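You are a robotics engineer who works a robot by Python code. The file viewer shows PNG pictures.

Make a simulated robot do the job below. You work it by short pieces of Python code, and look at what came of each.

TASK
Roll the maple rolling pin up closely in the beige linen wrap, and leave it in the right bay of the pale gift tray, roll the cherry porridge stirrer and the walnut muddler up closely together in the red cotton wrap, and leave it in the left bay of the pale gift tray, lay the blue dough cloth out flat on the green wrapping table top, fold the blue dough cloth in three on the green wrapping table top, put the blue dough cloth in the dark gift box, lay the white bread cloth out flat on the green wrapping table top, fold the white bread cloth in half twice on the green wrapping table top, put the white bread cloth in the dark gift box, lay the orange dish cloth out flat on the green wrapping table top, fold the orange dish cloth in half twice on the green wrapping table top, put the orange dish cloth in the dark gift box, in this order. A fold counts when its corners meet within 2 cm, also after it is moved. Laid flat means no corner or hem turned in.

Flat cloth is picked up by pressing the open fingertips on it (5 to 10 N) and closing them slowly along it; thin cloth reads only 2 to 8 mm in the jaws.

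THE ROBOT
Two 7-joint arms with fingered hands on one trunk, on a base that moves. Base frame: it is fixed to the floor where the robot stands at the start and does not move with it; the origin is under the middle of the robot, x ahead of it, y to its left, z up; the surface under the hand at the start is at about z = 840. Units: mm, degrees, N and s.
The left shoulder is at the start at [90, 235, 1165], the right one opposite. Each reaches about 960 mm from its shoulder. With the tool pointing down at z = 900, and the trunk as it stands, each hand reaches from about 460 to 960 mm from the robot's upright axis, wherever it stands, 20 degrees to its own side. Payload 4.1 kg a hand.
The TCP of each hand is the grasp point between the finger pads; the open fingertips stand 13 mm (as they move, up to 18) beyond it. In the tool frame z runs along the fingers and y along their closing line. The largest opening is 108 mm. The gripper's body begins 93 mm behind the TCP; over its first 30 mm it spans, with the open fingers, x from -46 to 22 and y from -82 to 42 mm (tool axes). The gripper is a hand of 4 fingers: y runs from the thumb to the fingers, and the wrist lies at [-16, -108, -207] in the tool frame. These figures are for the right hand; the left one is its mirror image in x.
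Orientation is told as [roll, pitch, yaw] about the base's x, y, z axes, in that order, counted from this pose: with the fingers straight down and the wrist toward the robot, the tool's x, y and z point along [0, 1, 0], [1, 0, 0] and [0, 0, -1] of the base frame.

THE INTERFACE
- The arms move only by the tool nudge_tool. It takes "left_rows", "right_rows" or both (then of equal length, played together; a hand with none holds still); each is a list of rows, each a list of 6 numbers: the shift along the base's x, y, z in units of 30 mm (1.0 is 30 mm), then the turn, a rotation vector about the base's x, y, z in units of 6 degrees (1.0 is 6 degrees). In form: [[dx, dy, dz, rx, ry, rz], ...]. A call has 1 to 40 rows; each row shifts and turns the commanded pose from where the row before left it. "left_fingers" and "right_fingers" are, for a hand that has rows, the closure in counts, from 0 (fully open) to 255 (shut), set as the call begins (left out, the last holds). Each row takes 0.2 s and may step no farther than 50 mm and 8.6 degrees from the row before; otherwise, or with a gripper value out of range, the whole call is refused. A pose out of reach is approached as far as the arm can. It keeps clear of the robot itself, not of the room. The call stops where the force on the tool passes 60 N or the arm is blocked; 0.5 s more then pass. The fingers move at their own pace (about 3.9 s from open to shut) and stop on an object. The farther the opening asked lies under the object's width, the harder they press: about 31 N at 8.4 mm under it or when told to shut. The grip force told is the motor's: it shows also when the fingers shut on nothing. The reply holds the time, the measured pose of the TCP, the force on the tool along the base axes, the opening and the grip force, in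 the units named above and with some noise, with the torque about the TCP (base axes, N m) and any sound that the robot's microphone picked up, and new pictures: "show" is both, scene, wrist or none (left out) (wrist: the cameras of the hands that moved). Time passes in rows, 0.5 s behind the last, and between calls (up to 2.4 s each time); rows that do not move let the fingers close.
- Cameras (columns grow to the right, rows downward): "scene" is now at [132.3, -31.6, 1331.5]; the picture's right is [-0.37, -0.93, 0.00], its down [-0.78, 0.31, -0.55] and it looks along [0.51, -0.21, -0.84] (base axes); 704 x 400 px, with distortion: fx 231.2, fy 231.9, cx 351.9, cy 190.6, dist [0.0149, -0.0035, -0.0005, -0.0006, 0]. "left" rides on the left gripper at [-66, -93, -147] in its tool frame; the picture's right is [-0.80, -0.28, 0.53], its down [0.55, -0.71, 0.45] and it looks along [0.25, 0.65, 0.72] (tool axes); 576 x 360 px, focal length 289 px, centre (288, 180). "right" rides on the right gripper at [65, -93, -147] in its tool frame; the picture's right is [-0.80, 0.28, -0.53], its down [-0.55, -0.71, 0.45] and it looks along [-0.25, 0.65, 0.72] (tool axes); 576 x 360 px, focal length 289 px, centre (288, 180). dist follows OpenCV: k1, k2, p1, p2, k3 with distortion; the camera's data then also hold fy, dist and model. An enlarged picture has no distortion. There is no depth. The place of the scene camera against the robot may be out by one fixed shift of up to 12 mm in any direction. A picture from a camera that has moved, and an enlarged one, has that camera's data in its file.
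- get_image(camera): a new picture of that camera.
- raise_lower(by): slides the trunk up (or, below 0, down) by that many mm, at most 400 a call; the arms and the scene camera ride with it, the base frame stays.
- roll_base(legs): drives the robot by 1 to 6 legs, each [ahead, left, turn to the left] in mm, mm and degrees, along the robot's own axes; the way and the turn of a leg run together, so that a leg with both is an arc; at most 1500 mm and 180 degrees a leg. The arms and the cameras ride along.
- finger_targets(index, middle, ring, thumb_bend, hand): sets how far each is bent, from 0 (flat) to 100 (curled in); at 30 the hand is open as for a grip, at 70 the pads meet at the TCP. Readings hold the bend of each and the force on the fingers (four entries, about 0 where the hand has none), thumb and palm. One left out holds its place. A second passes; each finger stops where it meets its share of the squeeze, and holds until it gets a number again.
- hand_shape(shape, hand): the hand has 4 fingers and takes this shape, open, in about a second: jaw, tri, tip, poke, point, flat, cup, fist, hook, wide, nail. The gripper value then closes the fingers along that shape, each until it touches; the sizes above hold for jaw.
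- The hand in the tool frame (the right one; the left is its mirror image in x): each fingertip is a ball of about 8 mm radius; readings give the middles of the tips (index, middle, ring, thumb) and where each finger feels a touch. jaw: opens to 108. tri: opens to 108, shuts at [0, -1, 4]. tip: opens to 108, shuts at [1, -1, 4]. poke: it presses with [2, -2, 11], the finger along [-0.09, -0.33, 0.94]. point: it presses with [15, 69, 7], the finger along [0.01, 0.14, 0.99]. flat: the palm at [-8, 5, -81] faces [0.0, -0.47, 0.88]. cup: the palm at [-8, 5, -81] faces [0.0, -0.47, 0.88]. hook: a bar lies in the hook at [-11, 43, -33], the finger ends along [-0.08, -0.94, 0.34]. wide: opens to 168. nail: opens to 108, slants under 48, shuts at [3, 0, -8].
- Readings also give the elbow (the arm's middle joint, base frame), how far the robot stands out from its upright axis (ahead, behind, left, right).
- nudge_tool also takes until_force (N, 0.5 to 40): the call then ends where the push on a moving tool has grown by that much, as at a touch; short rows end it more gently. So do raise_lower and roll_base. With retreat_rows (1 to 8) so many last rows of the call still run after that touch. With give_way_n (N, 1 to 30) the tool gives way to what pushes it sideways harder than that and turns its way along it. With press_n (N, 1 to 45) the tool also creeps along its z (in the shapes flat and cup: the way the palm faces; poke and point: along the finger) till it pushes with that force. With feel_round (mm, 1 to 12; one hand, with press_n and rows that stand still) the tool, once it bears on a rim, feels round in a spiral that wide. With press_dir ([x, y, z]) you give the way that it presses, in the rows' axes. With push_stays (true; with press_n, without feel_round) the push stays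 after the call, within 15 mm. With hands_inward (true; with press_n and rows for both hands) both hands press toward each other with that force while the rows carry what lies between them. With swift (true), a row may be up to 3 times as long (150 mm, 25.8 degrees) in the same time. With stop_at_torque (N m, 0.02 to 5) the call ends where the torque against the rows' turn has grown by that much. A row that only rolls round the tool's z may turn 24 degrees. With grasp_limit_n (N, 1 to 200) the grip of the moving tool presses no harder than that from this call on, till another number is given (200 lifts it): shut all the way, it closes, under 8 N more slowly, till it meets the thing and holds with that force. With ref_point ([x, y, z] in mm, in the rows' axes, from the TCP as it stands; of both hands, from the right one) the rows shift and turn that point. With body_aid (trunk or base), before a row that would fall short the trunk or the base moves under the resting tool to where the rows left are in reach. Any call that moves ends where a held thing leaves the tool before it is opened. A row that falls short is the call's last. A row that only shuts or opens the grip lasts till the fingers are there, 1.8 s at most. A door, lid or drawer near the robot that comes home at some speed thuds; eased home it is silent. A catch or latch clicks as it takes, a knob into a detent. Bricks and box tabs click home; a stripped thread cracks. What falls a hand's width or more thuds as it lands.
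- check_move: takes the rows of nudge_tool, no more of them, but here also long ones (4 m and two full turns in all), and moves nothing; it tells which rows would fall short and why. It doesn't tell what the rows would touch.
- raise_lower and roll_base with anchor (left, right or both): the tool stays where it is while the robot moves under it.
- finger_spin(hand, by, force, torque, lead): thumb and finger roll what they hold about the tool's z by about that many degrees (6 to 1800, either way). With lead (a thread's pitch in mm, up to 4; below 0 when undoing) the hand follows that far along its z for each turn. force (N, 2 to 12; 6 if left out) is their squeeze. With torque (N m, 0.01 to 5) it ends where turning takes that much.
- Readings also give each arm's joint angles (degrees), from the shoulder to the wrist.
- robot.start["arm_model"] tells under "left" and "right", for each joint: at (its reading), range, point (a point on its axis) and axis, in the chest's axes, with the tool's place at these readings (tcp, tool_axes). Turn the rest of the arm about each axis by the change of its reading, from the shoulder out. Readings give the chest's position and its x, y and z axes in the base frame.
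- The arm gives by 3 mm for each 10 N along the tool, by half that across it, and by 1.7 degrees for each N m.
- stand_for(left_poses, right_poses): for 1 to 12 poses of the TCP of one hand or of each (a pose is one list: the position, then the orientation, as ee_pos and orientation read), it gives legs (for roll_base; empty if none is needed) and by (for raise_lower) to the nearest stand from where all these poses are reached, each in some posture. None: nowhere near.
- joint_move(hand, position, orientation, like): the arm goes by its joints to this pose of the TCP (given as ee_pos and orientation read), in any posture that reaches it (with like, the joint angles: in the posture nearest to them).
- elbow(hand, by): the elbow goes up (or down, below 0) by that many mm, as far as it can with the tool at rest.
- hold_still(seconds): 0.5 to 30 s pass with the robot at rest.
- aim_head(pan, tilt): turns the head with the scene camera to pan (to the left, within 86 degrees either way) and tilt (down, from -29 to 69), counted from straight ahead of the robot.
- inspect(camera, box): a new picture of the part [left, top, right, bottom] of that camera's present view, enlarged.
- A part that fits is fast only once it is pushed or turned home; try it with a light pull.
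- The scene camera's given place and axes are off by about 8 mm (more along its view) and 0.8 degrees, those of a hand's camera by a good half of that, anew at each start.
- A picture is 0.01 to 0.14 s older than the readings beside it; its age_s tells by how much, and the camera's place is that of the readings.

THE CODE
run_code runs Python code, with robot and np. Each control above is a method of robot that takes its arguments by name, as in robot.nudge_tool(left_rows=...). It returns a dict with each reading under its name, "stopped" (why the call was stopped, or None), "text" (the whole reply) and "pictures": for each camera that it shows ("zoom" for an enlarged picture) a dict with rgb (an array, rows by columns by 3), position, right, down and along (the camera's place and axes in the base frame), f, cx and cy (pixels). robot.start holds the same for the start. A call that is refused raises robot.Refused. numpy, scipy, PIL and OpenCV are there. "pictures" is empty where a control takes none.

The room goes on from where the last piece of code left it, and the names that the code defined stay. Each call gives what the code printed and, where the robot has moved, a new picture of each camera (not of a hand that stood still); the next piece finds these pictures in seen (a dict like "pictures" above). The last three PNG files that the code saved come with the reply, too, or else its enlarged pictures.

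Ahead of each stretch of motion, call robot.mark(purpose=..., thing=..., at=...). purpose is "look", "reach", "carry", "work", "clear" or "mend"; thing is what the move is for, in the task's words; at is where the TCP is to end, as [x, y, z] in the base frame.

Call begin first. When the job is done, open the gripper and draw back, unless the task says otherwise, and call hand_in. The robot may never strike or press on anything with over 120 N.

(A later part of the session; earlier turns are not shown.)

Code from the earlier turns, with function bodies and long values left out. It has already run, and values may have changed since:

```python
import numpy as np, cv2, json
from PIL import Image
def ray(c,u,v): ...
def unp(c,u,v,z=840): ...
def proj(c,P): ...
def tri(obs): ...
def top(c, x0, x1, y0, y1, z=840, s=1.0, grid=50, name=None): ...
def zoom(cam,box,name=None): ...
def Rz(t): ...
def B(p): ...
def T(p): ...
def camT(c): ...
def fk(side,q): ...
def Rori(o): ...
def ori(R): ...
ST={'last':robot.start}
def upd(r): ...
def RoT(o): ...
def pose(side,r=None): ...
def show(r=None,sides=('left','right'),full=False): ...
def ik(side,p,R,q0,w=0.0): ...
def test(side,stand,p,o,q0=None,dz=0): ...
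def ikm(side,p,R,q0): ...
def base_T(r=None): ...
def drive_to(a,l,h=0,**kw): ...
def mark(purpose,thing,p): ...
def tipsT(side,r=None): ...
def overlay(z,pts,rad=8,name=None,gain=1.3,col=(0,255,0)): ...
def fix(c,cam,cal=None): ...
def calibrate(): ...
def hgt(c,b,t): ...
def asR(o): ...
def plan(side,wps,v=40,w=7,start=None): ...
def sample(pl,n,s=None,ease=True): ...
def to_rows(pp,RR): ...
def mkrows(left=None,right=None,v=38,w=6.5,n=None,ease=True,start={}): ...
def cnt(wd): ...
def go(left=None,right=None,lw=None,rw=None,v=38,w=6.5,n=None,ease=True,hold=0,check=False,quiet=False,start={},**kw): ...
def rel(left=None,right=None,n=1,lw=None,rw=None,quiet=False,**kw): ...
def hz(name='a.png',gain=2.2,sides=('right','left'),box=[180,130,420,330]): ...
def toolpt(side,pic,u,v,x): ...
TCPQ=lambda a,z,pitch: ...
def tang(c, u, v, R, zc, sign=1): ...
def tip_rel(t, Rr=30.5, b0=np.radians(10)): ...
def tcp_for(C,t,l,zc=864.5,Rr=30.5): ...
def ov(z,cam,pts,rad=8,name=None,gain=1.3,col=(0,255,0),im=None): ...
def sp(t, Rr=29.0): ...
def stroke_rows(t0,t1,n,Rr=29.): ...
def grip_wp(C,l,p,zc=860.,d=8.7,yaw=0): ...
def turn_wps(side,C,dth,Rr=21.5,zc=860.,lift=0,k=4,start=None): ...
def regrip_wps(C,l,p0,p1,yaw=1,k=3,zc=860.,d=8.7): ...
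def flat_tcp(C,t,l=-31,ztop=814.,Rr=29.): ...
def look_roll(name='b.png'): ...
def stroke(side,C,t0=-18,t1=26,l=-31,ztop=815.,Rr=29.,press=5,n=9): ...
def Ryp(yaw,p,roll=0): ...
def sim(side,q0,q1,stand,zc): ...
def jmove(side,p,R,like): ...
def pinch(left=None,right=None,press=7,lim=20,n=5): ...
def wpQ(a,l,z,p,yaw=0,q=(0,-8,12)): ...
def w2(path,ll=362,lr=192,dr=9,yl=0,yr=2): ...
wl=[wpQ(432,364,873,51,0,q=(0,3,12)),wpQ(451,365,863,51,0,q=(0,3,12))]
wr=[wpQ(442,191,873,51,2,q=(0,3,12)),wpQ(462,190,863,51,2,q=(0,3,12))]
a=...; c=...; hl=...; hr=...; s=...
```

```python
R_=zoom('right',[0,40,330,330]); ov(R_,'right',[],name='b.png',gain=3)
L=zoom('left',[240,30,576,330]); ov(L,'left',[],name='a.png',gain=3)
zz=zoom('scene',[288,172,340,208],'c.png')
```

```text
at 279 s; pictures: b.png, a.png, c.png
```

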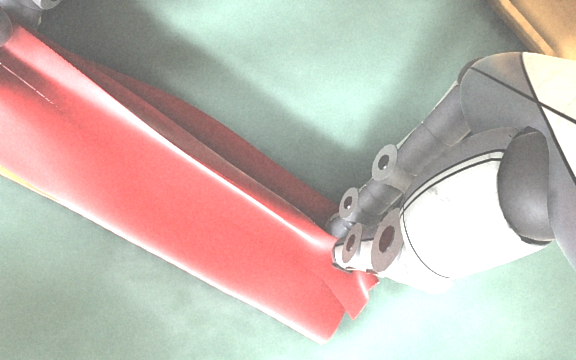

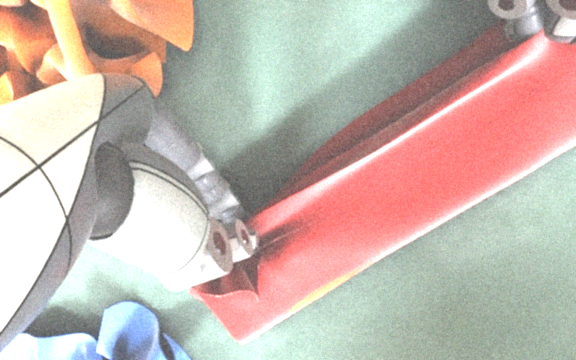

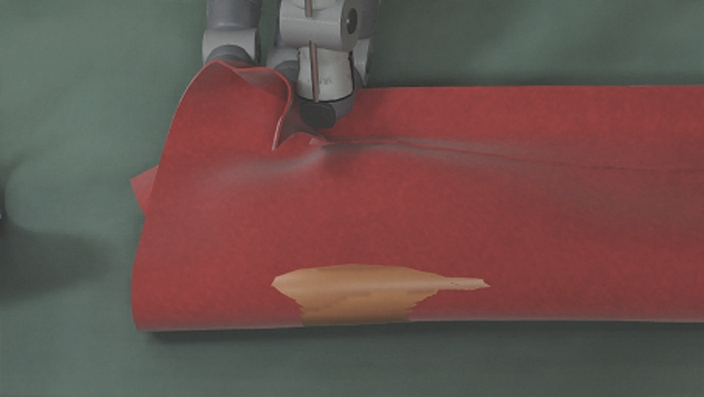

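```python
mark('mend','red cotton wrap',(405,192,915))
wl=[wpQ(443,363,882,46,0,q=(0,3,12)),wpQ(420,362,900,36,0,q=(0,3,12)),wpQ(392,362,905,28,0,q=(0,3,12))]
wr=[wpQ(453,192,882,46,2,q=(0,3,12)),wpQ(428,193,900,36,2,q=(0,3,12)),wpQ(398,193,905,28,2,q=(0,3,12))]
r=go(left=wl,right=wr,v=10,w=4,quiet=True); show(r)
hz('b.png',box=[0,0,576,360],gain=2.3); zz=zoom('scene',[285,155,390,215],'c.png'); s=fix(zz,'scene')
hr=fix(robot.get_image(camera='right')['pictures']['right'],'right');hl=fix(robot.get_image(camera='left')['pictures']['left'],'left')
a=top(hr,360,560,140,440,z=853,s=2.3,grid=20); c=top(hl,360,560,140,440,z=853,s=2.3,grid=20)
Image.fromarray(np.hstack([c,a])).save('a.png')
```

```text
left pos [395.  362.9 917.3] ori [ 0.1 28.   0.1] F [-0.7 -1.2  0.8] w 1.0 gf 24.9 ff [0.0, 0.1, 0.0, 0.0, 0.1, 0.0]
right pos [399.9 192.5 917.1] ori [ 0.3 28.4  2. ] F [ 2.  -0.3  0. ] w 0.0 gf 24.8 ff [0.0, 0.0, 0.0, 0.0, 0.0, 0.1]
  | left joints allow a turn about the tool's z of: [140.0, -30.0]
  | right joints allow a turn about the tool's z of: [30.0, -130.0]
at 282 s; pictures: scene, right, left, b.png, c.png, a.png
```

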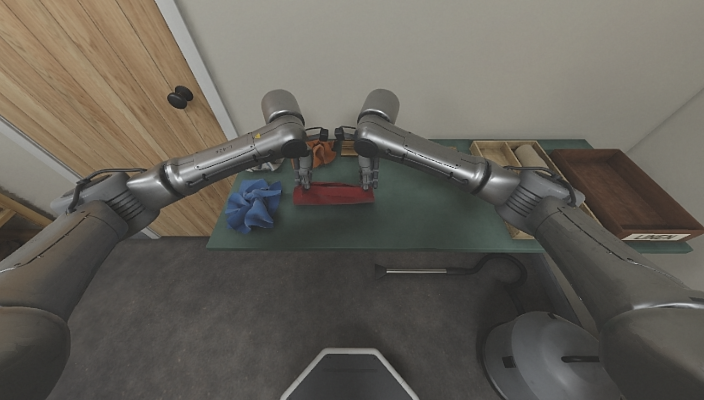

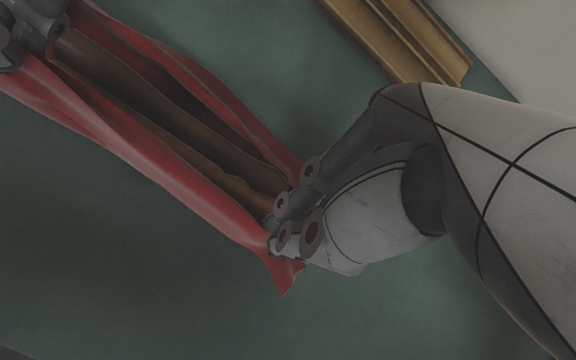

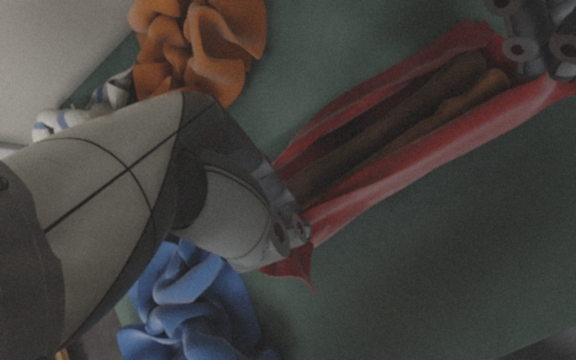

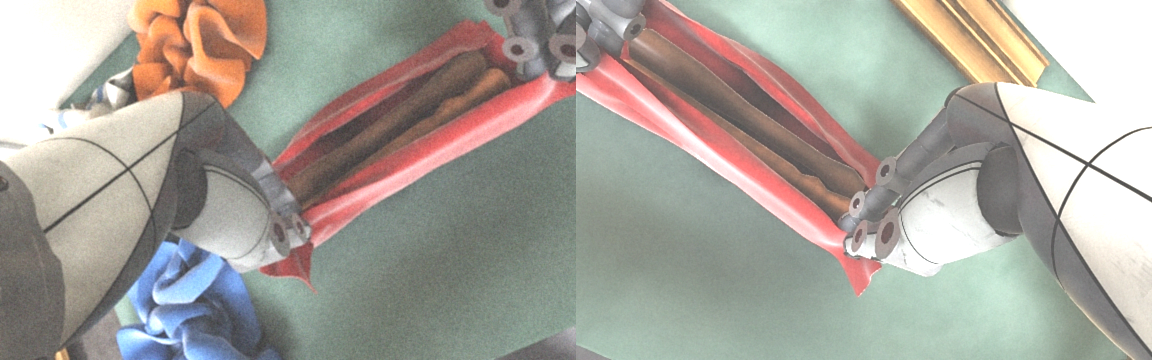

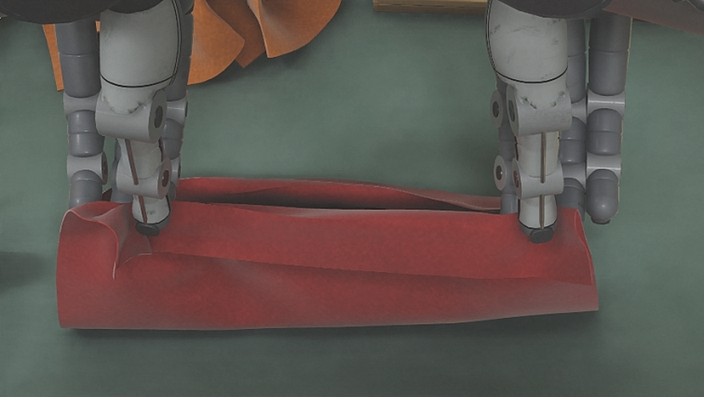

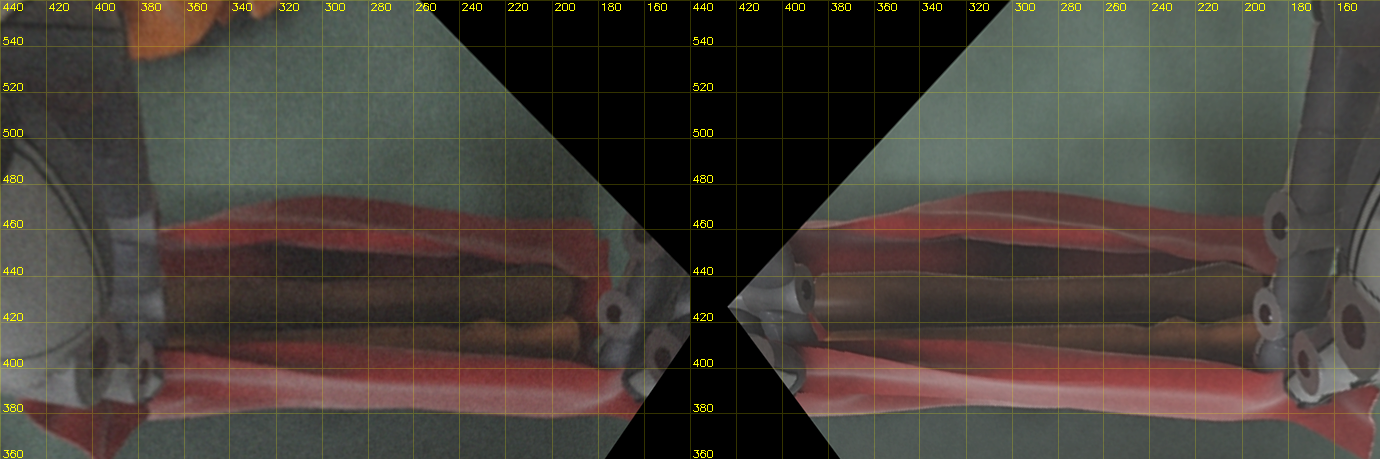

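```python
mark('mend','red cotton wrap',(328,192,858))
wl=[wpQ(365,362,893,16,0,q=(0,3,12)),wpQ(338,362,868,5,0,q=(0,3,12)),wpQ(325,362,846,0,0,q=(0,3,12))]
wr=[wpQ(370,193,893,16,2,q=(0,3,12)),wpQ(343,193,868,5,2,q=(0,3,12)),wpQ(330,193,846,0,2,q=(0,3,12))]
r=go(left=wl,right=wr,v=[16,14,10],w=5,quiet=True)
r=rel(left=(-8,0,0),right=(-8,0,0),n=6,lw=34,rw=34,quiet=True)
r=go(left=[((322,364,895),(0,-3,-2)),((430,366,915),(0,-10,-4))],right=[((327,194,895),(0,-3,3)),((434,196,915),(0,-10,6))],v=[16,28],quiet=True); show(r)
hz('b.png',box=[0,0,576,360],gain=2.3); zz=zoom('scene',[275,160,400,245],'c.png'); s=fix(zz,'scene')
hr=fix(robot.get_image(camera='right')['pictures']['right'],'right');hl=fix(robot.get_image(camera='left')['pictures']['left'],'left')
a=top(hr,340,540,140,440,z=851,s=2.3,grid=20); c=top(hl,340,540,140,440,z=851,s=2.3,grid=20)
Image.fromarray(np.hstack([c,a])).save('a.png')
```

```text
left pos [430.5 366.3 915.9] ori [ -0. -10.  -4.] F [-2.4  0.8  0.4] w 33.3 gf 0.0 ff [0.1, 0.1, 0.1, 0.0, 0.0, 0.0]
right pos [433.2 195.8 915.5] ori [-0.1 -9.8  6.4] F [-1.8 -1.2  0. ] w 34.8 gf 0.2 ff [0.0, 0.0, 0.0, 0.0, 0.1, 0.1]
  | left joints allow a turn about the tool's z of: [70.0, -40.0]
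  | right joints allow a turn about the tool's z of: [40.0, -80.0]
at 288 s; pictures: scene, right, left, b.png, c.png, a.png
```

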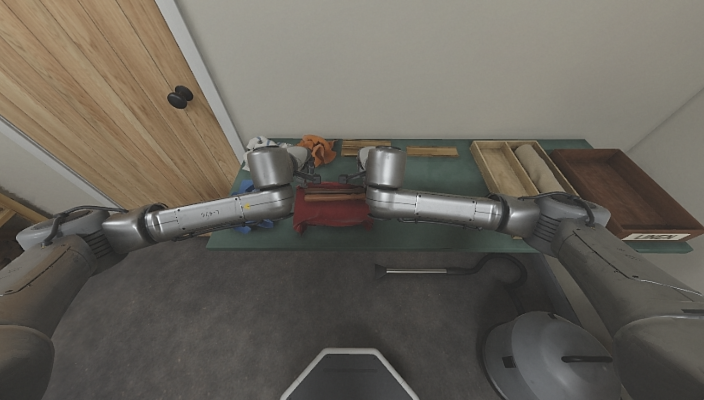

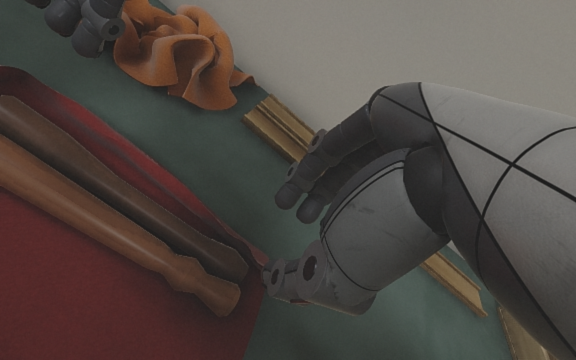

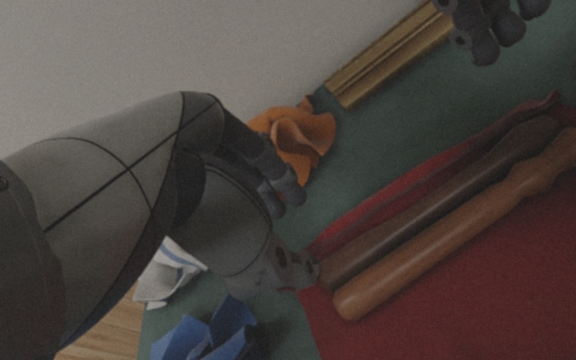

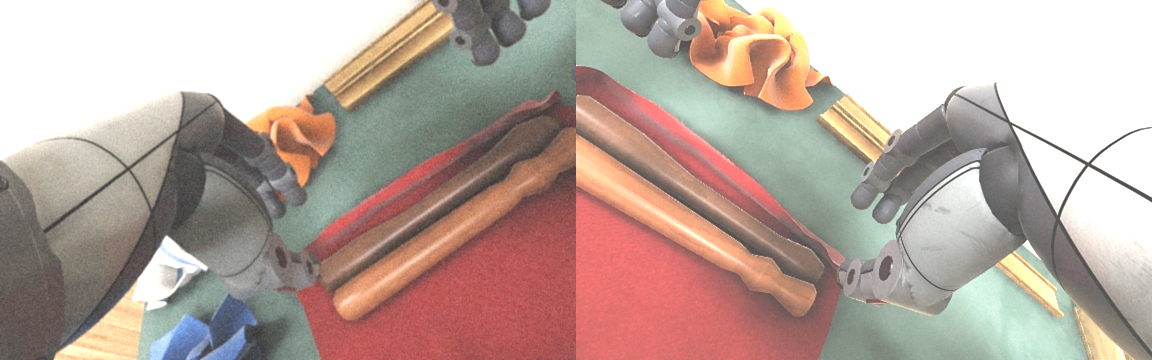

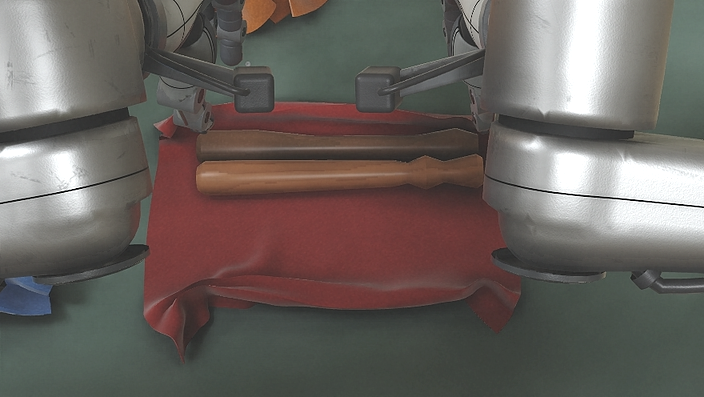

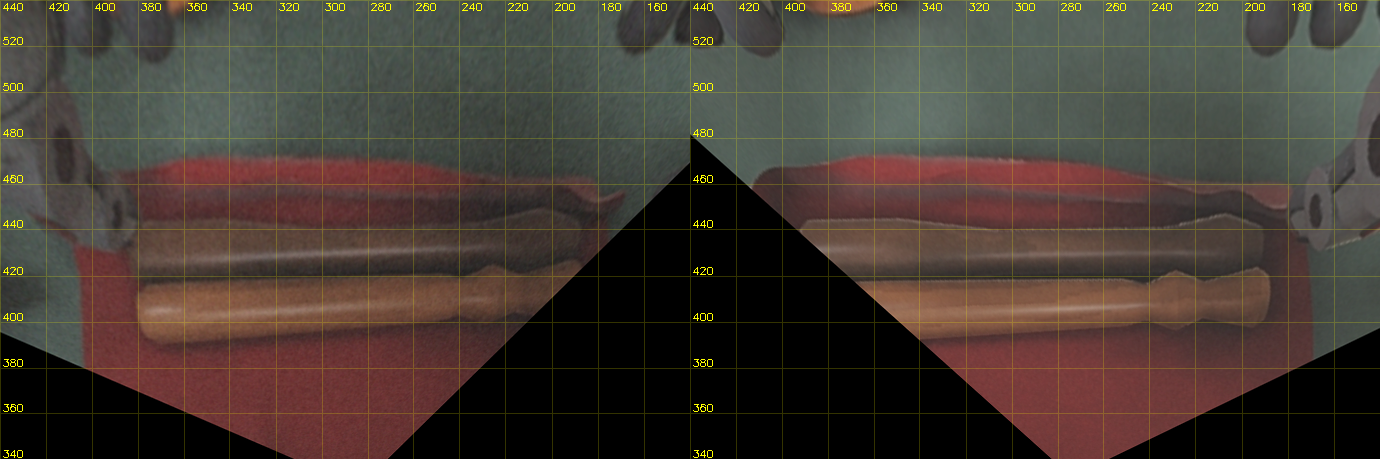

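```python
import inspect as _i
show(full=True)
z=zoom('scene',[275,160,400,245],'s.png')
c=fix(z,'scene')
top(c,250,520,130,440,z=842,s=2.6,grid=20,name='t.png')
Image.fromarray(np.hstack([np.clip(robot.get_image(camera=s)['pictures'][s]['rgb']*1.8,0,255).astype(np.uint8) for s in ('left','right')])).save('h.png')
```

```text
left pos [430.5 366.3 915.9] ori [ -0. -10.  -4.] F [-2.4  0.8  0.4] w 33.3 gf 0.0 ff [0.1, 0.1, 0.1, 0.0, 0.0, 0.0]
   q [42.9, 45.7, -62.9, 120.9, 12.7, -79.1, 76.0] elbow [ 138.  694. 1059.] tips [[454.4, 356.3, 914.8], [456.8, 374.9, 915.8], [456.6, 392.7, 919.3], [405.1, 370.4, 908.3]]
right pos [433.2 195.8 915.5] ori [-0.1 -9.8  6.4] F [-1.8 -1.2  0. ] w 34.8 gf 0.2 ff [0.0, 0.0, 0.0, 0.0, 0.1, 0.1]
   q [50.2, 34.9, -69.1, 115.4, 12.4, -84.0, 80.0] elbow [ 190. -157. 1055.] tips [[456.2, 207.4, 915.5], [459.5, 188.3, 916.2], [460.8, 172.2, 919.3], [409.0, 191.1, 908.2]]
  | left joints allow a turn about the tool's z of: [70.0, -40.0]
  | right joints allow a turn about the tool's z of: [40.0, -80.0]
at 288 s; pictures: s.png, t.png, h.png
```

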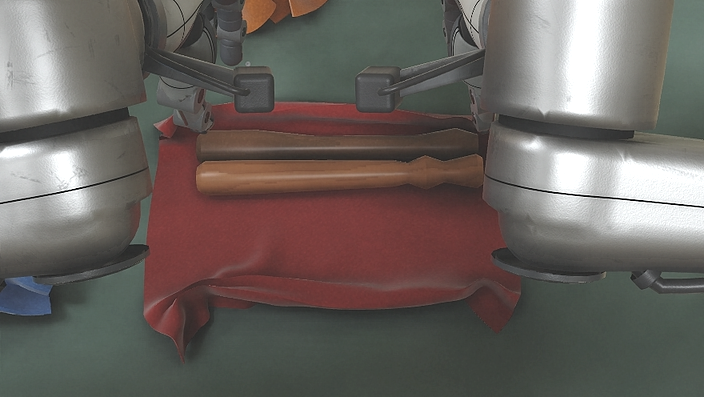

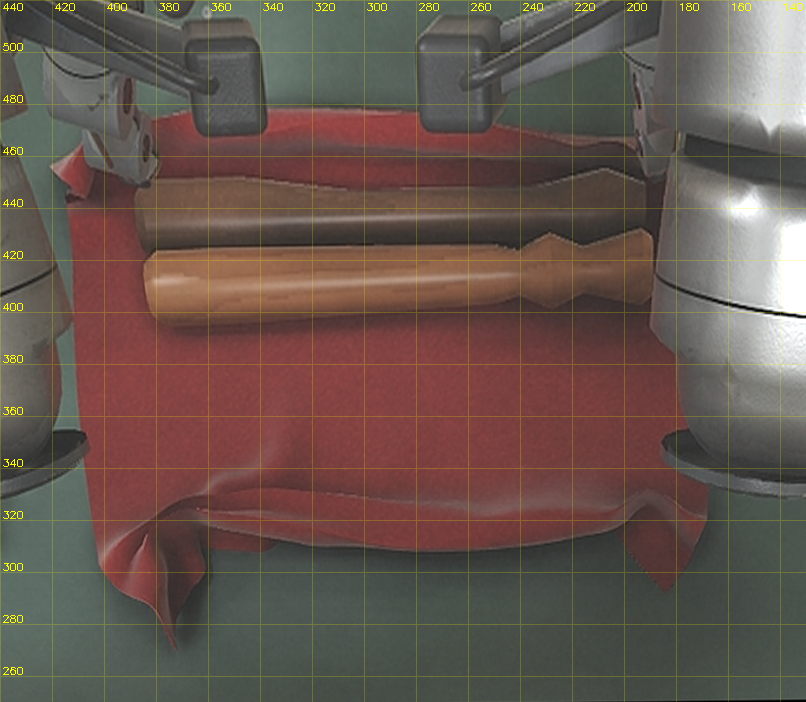

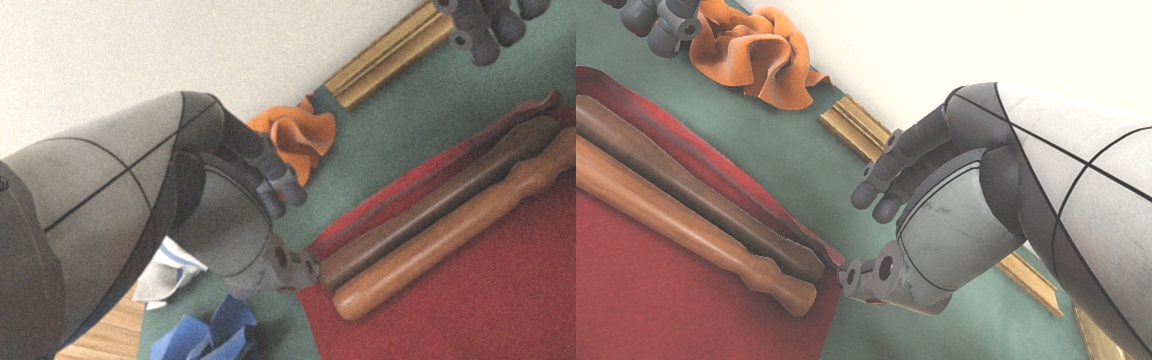

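```python
def sv(cam,box,name,g=2.0):
    z=zoom(cam,box); Image.fromarray(np.clip(z['rgb']*g,0,255).astype(np.uint8)).save(name); return z
zl=sv('left',[400,70,576,200],'a.png',2.2)
zr=sv('right',[0,50,280,290],'b.png',2.0)
zs=sv('scene',[295,172,370,200],'c.png',2.0)
```

```text
at 288 s; pictures: a.png, b.png, c.png
```

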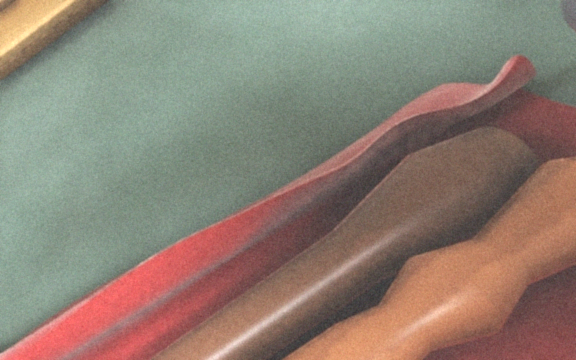

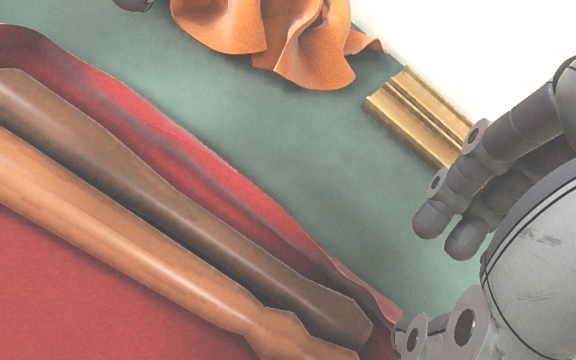

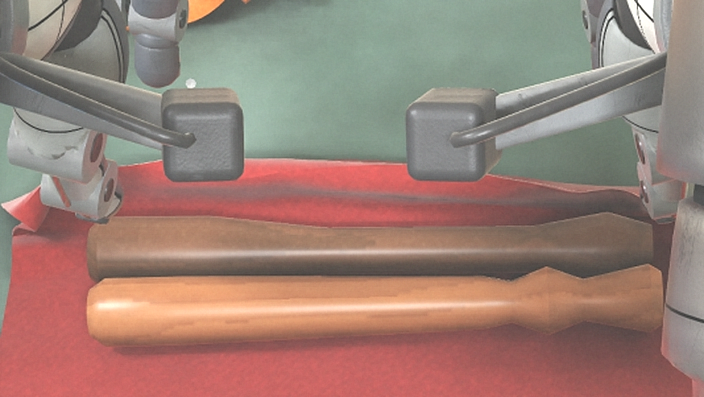

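```python
def cyl_ov(z,cam,axes,name=None,gain=1.8):
    c=fix(z,cam); im=np.clip(z['rgb']*gain,0,255).astype(np.uint8).copy()
    for (P0,P1,r,col) in axes:
        P0=np.array(P0,float);P1=np.array(P1,float);u=(P1-P0)/np.linalg.norm(P1-P0)
        n=np.cross(u,P0-c['position']);n/=np.linalg.norm(n)
        for sg in (-1,1):
            uv=proj(c,np.linspace(P0,P1,30)+sg*r*n)
            for p in uv:
                if np.isfinite(p).all(): cv2.circle(im,(int(round(p[0])),int(round(p[1]))),1,col,-1)
        e1=np.cross(u,[0,0,1]);e1/=np.linalg.norm(e1);e2=np.cross(u,e1)
        for P in (P0,P1):
            t=np.linspace(0,2*np.pi,24)[:,None]
            for p in proj(c,P+r*(np.cos(t)*e1+np.sin(t)*e2)):
                if np.isfinite(p).all(): cv2.circle(im,(int(round(p[0])),int(round(p[1]))),1,col,-1)
    if name: Image.fromarray(im).save(name)
    return im
AX=[((405,385,851),(411,193,851),11.5,(0,255,0)),((429,385,851),(433,193,851),11.5,(0,255,255))]
zl=zoom('left',[280,70,576,340]); zr=zoom('right',[0,60,296,330]); zs=zoom('scene',[295,170,375,215])
cyl_ov(zl,'left',AX,'a.png');cyl_ov(zr,'right',AX,'b.png');cyl_ov(zs,'scene',AX,'c.png');
print([k for k in ST['last'].keys()])
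```

```text
['stopped', 'text', 'clock', 'left_ee_pos', 'left_orientation', 'left_ft_force', 'left_torque', 'left_grip_width', 'left_grip_force', 'left_shape', 'left_bend', 'left_finger forces', 'left_fingertips', 'left_joint angles', 'left_elbow', 'right_ee_pos', 'right_orientation', 'right_ft_force', 'right_torque', 'right_grip_width', 'right_grip_force', 'right_shape', 'right_bend', 'right_finger forces', 'right_fingertips', 'right_joint angles', 'right_elbow', "left joints allow a turn about the tool's z of", "right joints allow a turn about the tool's z of", 'trunk travel left (down, up)', 'robot x, y, heading', 'stands out', 'chest position', 'chest axes', 'head pan, tilt', 'pictures']
at 288 s; pictures: a.png, b.png, c.png
```

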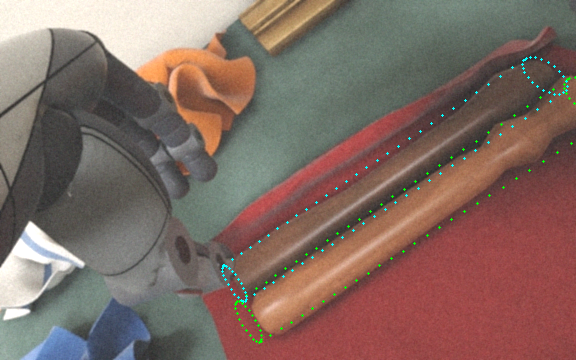

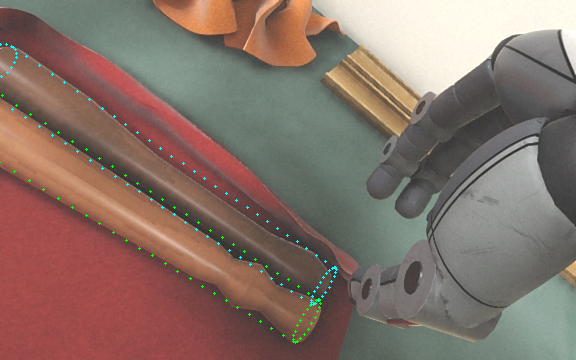

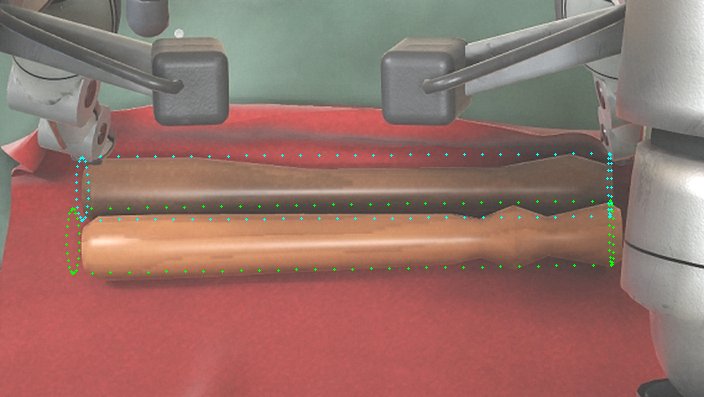

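```python
def tf(side,th,fi,l,roll=6,yaw=0):
    "hand pose from thumb centre (a,z) and finger centre (a,z); returns (pos,R), w"
    th=np.array(th,float);fi=np.array(fi,float);d=fi-th;D=np.linalg.norm(d)
    w=D-16.5
    p=-np.degrees(np.arctan2(d[1],d[0]))-np.degrees(np.arctan2(1.5,D))
    R=Ryp(yaw,p,roll if side=='right' else -roll)
    m=(th+fi)/2
    pos=np.array([m[0],l,m[1]])-R@np.array([0,-0.3,3.8])
    return (pos,R),w
LL={'left':357,'right':221}
def stA(l): return 411+(403.5-411)*(l-190)/190
def muA(l): return 432+(428-432)*(l-195)/189
W={}
for s in ('left','right'):
    l=LL[s]; th=(stA(l)-22,852)
    (p,R),w=tf(s,th,(th[0]+106,851),l)
    W[s]=[(p+[0,0,45],R),(p,R)]; print(s,p,ori(R),w)
go(left=W['left'],right=W['right'],check=True);
```

```text
left [435.69007002 357.39720816 855.28055588] [-6.         -0.27018896  0.        ] 89.50471687618433
right [441.05849107 220.60279184 855.28055588] [ 6.         -0.27018896  0.        ] 89.50471687618433
check 5 every row is in reach
left fingertips at the last pose, as now bent (base frame): [[552.0, 167.0, 851.0], [559.0, 185.0, 850.0], [565.0, 203.0, 853.0], [508.0, 196.0, 852.0]]
right fingertips at the last pose, as now bent (base frame): [[516.0, 56.0, 852.0], [511.0, 38.0, 850.0], [505.0, 21.0, 852.0], [467.0, 62.0, 851.0]]
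at 288 s; pictures: scene
```

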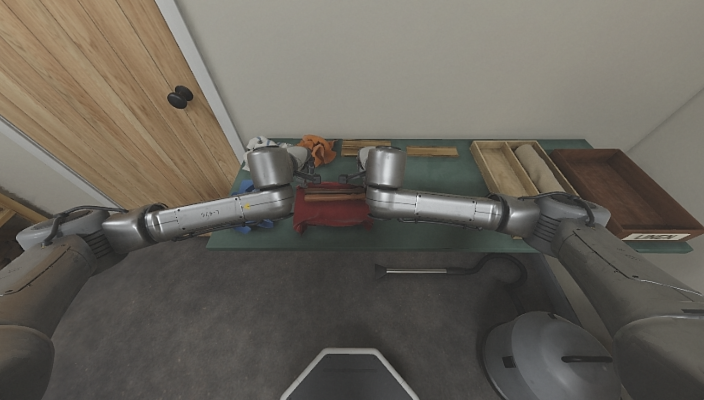

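```python
mark('reach','red cotton wrap',W['right'][-1][0])
r=go(left=W['left'],right=W['right'],lw=89,rw=89,n=13,until_force=7)
show(full=True)
zl=sv('left',[280,70,576,340],'a.png',2.2); zr=sv('right',[0,60,296,330],'b.png',2.0); zs=sv('scene',[285,165,385,225],'c.png',1.8)
```

```text
left pos [435.3 356.9 854.7] ori [-6.1 -0.5  0.1] F [-1.  -0.3  2.4] w 91.3 gf 0.1 ff [0.1, 0.0, 0.0, 0.1, 0.1, 0.0]
right pos [441.6 220.6 854.6] ori [ 6.  -0.5 -0.5] F [-0.3 -1.1  1.1] w 90.5 gf 0.0 ff [0.0, 0.0, 0.1, 0.0, 0.0, 0.0]
  | left joints allow a turn about the tool's z of: [60.0, -30.0]
  | right joints allow a turn about the tool's z of: [30.0, -70.0]
left pos [435.3 356.9 854.7] ori [-6.1 -0.5  0.1] F [-1.  -0.3  2.4] w 91.3 gf 0.1 ff [0.1, 0.0, 0.0, 0.1, 0.1, 0.0]
   q [40.8, 42.2, -61.5, 112.3, 20.5, -73.8, 77.2] elbow [ 134.  678. 1037.] tips [[487.0, 347.2, 851.9], [487.4, 367.0, 849.0], [487.7, 385.2, 852.2], [383.7, 362.6, 850.8]]
right pos [441.6 220.6 854.6] ori [ 6.  -0.5 -0.5] F [-0.3 -1.1  1.1] w 90.5 gf 0.0 ff [0.0, 0.0, 0.1, 0.0, 0.0, 0.0]
   q [47.8, 28.9, -67.1, 104.6, 18.3, -80.2, 83.6] elbow [ 185. -124. 1028.] tips [[493.2, 230.0, 852.9], [493.5, 210.4, 850.1], [493.3, 192.1, 851.7], [388.6, 214.8, 850.4]]
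  | left joints allow a turn about the tool's z of: [60.0, -30.0]
  | right joints allow a turn about the tool's z of: [30.0, -70.0]
at 292 s; pictures: scene, right, left, a.png, b.png, c.png
```

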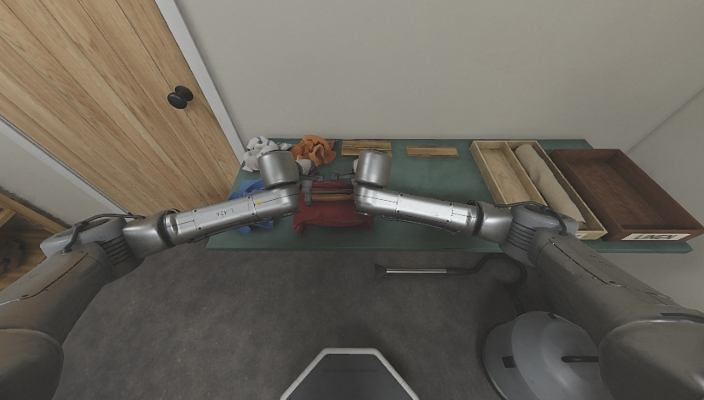

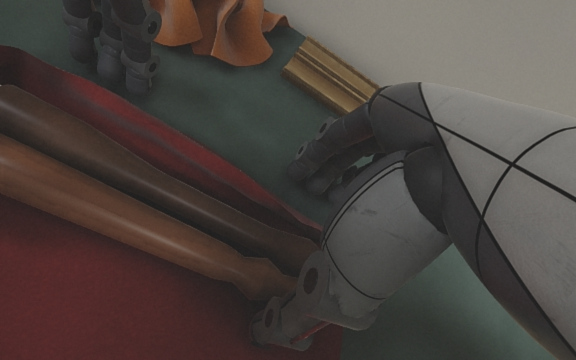

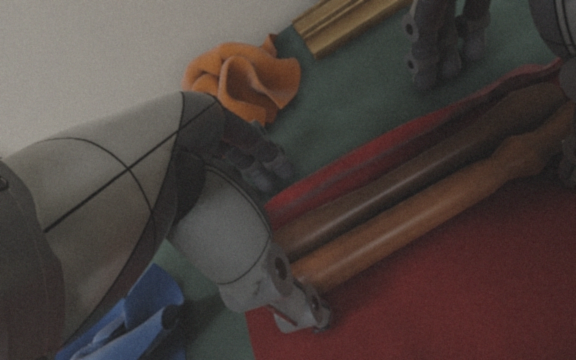

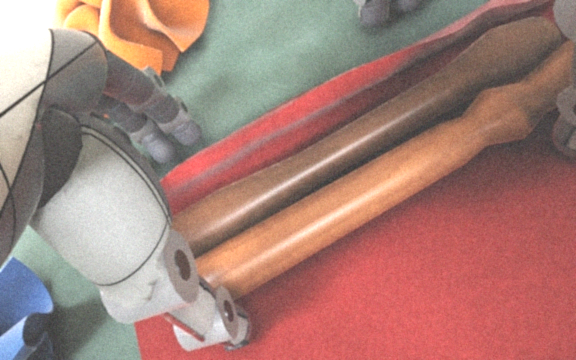

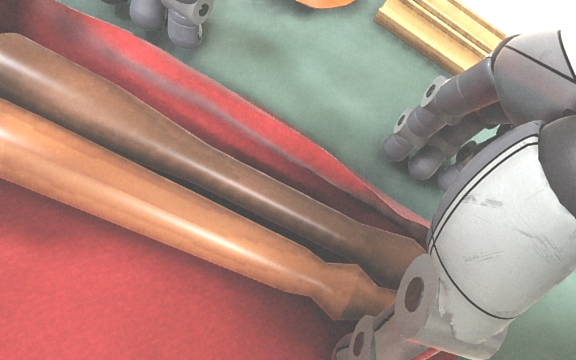

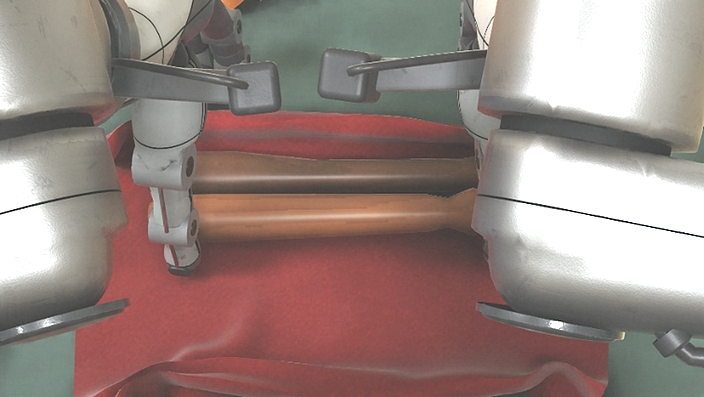

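```python
mark('work','red cotton wrap',(424,221,857))
r=rel(left=(-17,0,2),right=(-17.5,0,2),n=7,lw=55,rw=54,grasp_limit_n=6)
show(full=True)
def look3(gl=2.2,gr=2.0,sb=[285,165,385,225]):
    a=zoom('left',[280,70,576,340]);b=zoom('right',[0,60,296,330]);c=zoom('scene',sb)
    Image.fromarray(np.hstack([np.clip(a['rgb']*gl,0,255),np.clip(b['rgb']*gr,0,255)]).astype(np.uint8)).save('a.png')
    Image.fromarray(np.clip(c['rgb']*1.7,0,255).astype(np.uint8)).save('c.png')
    return a,b,c
zl,zr,zs=look3()
```

```text
left pos [418.4 356.7 856.1] ori [-6.1 -0.5  0.1] F [-0.8  0.4  0.5] w 54.9 gf 0.0 ff [0.0, 0.0, 0.1, 0.0, 0.1, 0.0]
right pos [424.1 221.4 856.4] ori [ 6.  -0.5 -0.5] F [-0.4 -0.8  0.9] w 53.3 gf 0.1 ff [0.0, 0.0, 0.0, 0.0, 0.0, 0.0]
  | left joints allow a turn about the tool's z of: [70.0, -30.0]
  | right joints allow a turn about the tool's z of: [30.0, -70.0]
left pos [418.4 356.7 856.1] ori [-6.1 -0.5  0.1] F [-0.8  0.4  0.5] w 54.9 gf 0.0 ff [0.0, 0.0, 0.1, 0.0, 0.1, 0.0]
   q [39.4, 42.8, -61.6, 115.4, 19.3, -75.6, 78.1] elbow [ 127.  683. 1034.] tips [[453.2, 346.9, 852.7], [453.5, 366.3, 851.2], [453.1, 384.1, 853.7], [381.8, 359.7, 852.2]]
right pos [424.1 221.4 856.4] ori [ 6.  -0.5 -0.5] F [-0.4 -0.8  0.9] w 53.3 gf 0.1 ff [0.0, 0.0, 0.0, 0.0, 0.0, 0.0]
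   q [46.6, 29.1, -67.3, 107.7, 17.1, -82.4, 84.5] elbow [ 179. -128. 1022.] tips [[458.7, 230.5, 853.8], [458.4, 212.1, 851.3], [458.8, 192.7, 852.8], [388.4, 219.1, 852.6]]
  | left joints allow a turn about the tool's z of: [70.0, -30.0]
  | right joints allow a turn about the tool's z of: [30.0, -70.0]
at 294 s; pictures: scene, right, left, a.png, c.png
```

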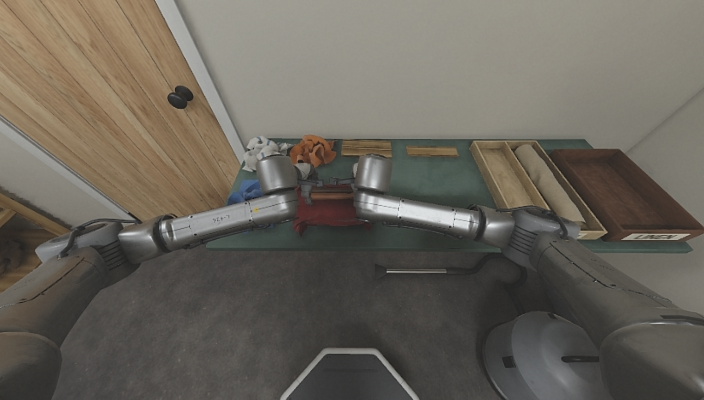

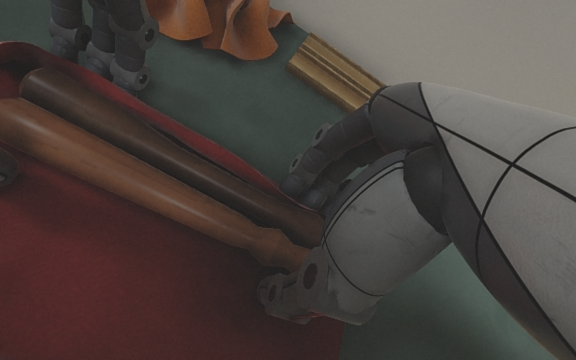

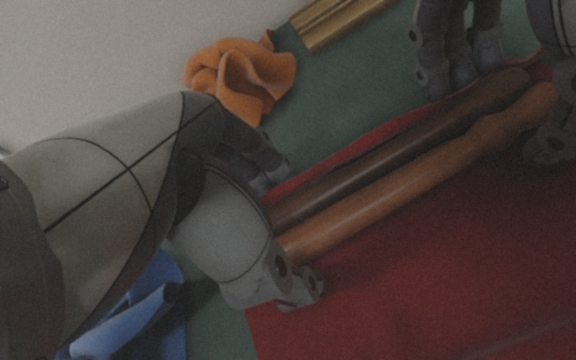

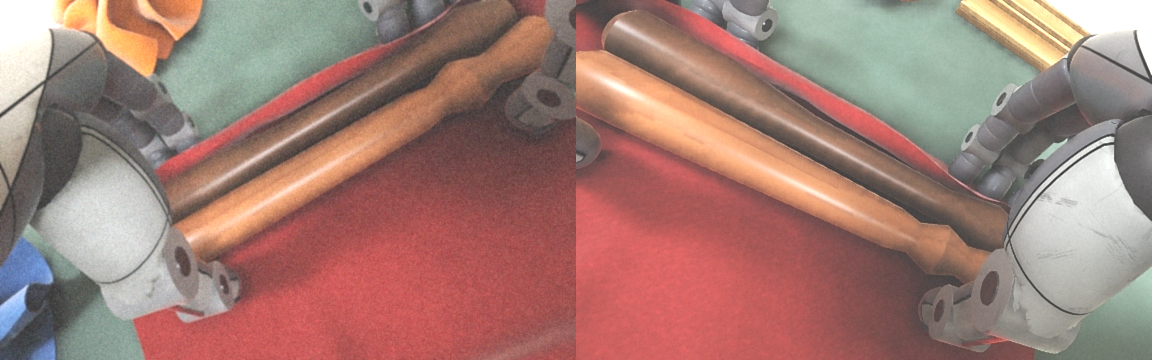

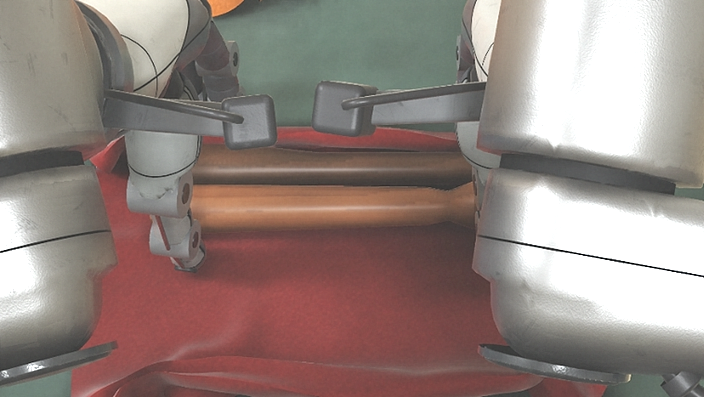

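```python
a=sv('right',[0,20,160,120],'a.png',2.6); b=sv('left',[436,30,576,118],'b.png',2.8); c=sv('scene',[290,178,330,201],'c.png',2.0)
```

```text
at 294 s; pictures: a.png, b.png, c.png
```

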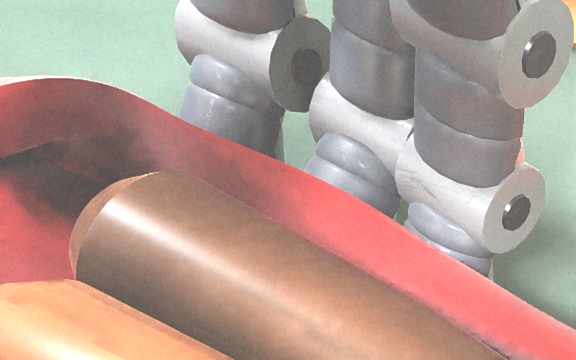

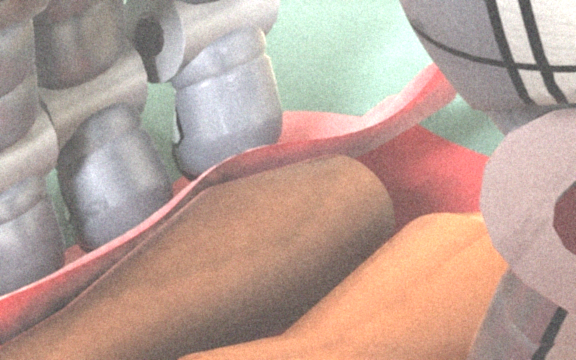

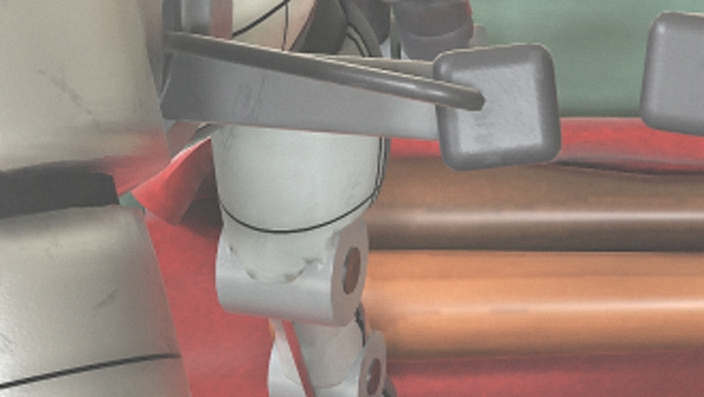

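```python
mark('reach','red cotton wrap',(322,205,895))
WL=[((420,357,885),(-6,-0.5,0)),((400,360,900),(-5,-0.5,0)),((322,370,897),(-3,-0.5,0))]
WR=[((426,221,885),(6,-0.5,0)),((405,218,900),(5,-0.5,0)),((325,206,897),(3,-0.5,0))]
go(left=WL,right=WR,check=True)
r=go(left=WL,right=WR,lw=59,rw=58,v=22)
def both(name='a.png',gl=2.2,gr=2.0):
    a=robot.get_image(camera='left')['pictures']['left'];b=robot.get_image(camera='right')['pictures']['right']
    Image.fromarray(np.hstack([np.clip(a['rgb']*gl,0,255),np.clip(b['rgb']*gr,0,255)]).astype(np.uint8)).save(name); return a,b
zl,zr=both()
zs=sv('scene',[275,170,400,245],'c.png',1.7)
```

```text
check 5 every row is in reach
left fingertips at the last pose, as now bent (base frame): [[459.0, 216.0, 894.0], [466.0, 233.0, 894.0], [472.0, 251.0, 897.0], [397.0, 251.0, 895.0]]
right fingertips at the last pose, as now bent (base frame): [[411.0, 78.0, 894.0], [406.0, 60.0, 893.0], [399.0, 43.0, 895.0], [342.0, 91.0, 894.0]]
left pos [321.5 370.2 897.1] ori [-2.9 -0.6  0.2] F [-1.1 -0.4  1.4] w 58.5 gf 0.1 ff [0.1, 0.1, 0.0, 0.0, 0.0, 0.0]
right pos [325.1 206.1 896.9] ori [ 3.3 -0.2  0.2] F [-1.2 -1.2  0.8] w 56.7 gf 0.2 ff [0.0, 0.0, 0.0, 0.0, 0.0, 0.1]
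  | left joints allow a turn about the tool's z of: [270.0, -30.0]
  | right joints allow a turn about the tool's z of: [20.0, -280.0]
at 296 s; pictures: scene, right, left, a.png, c.png
```

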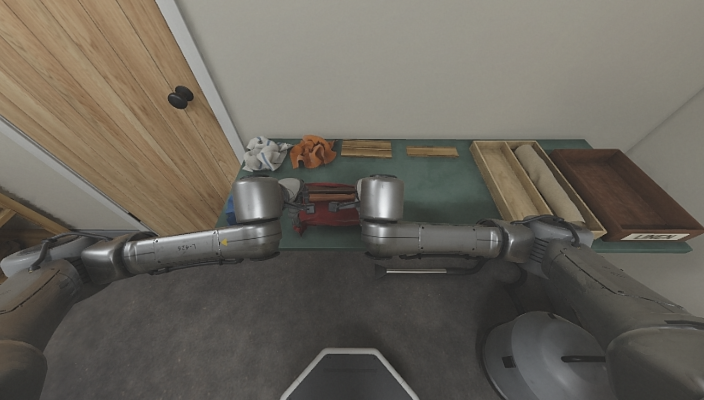

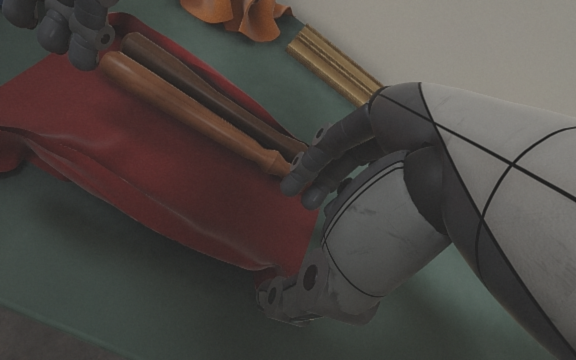

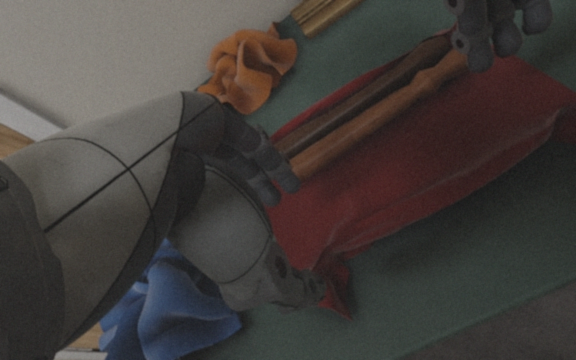

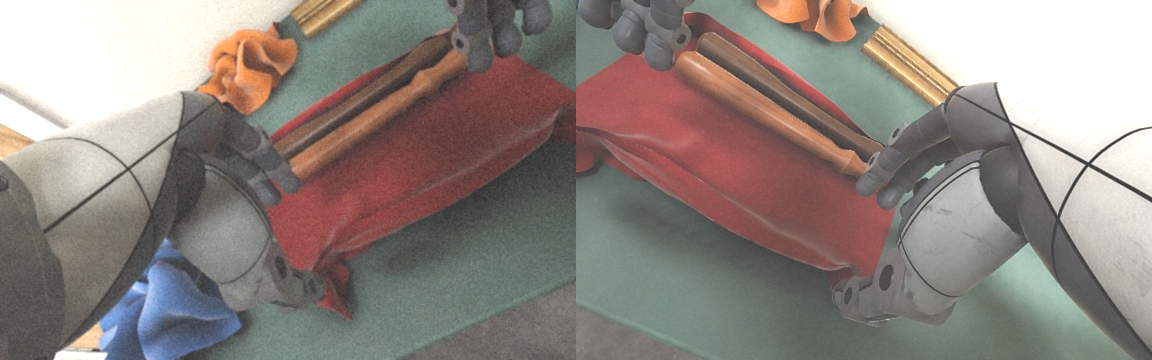

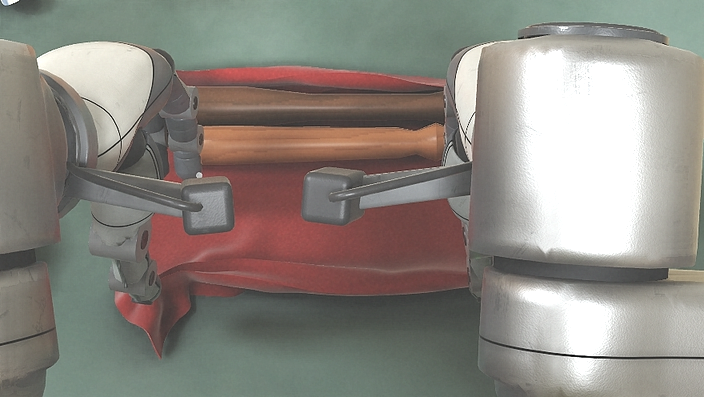

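```python
a=sv('left',[290,170,450,330],'a.png',2.6); b=sv('right',[0,100,300,300],'b.png',2.4)
cl=fix(zl,'left');cr=fix(zr,'right')
t1=top(cl,260,460,150,430,z=848,s=2.2,grid=20);t2=top(cr,260,460,150,430,z=848,s=2.2,grid=20)
Image.fromarray(np.clip(np.hstack([t1,t2])*1.5,0,255).astype(np.uint8)).save('t.png')
```

```text
at 296 s; pictures: a.png, b.png, t.png
```

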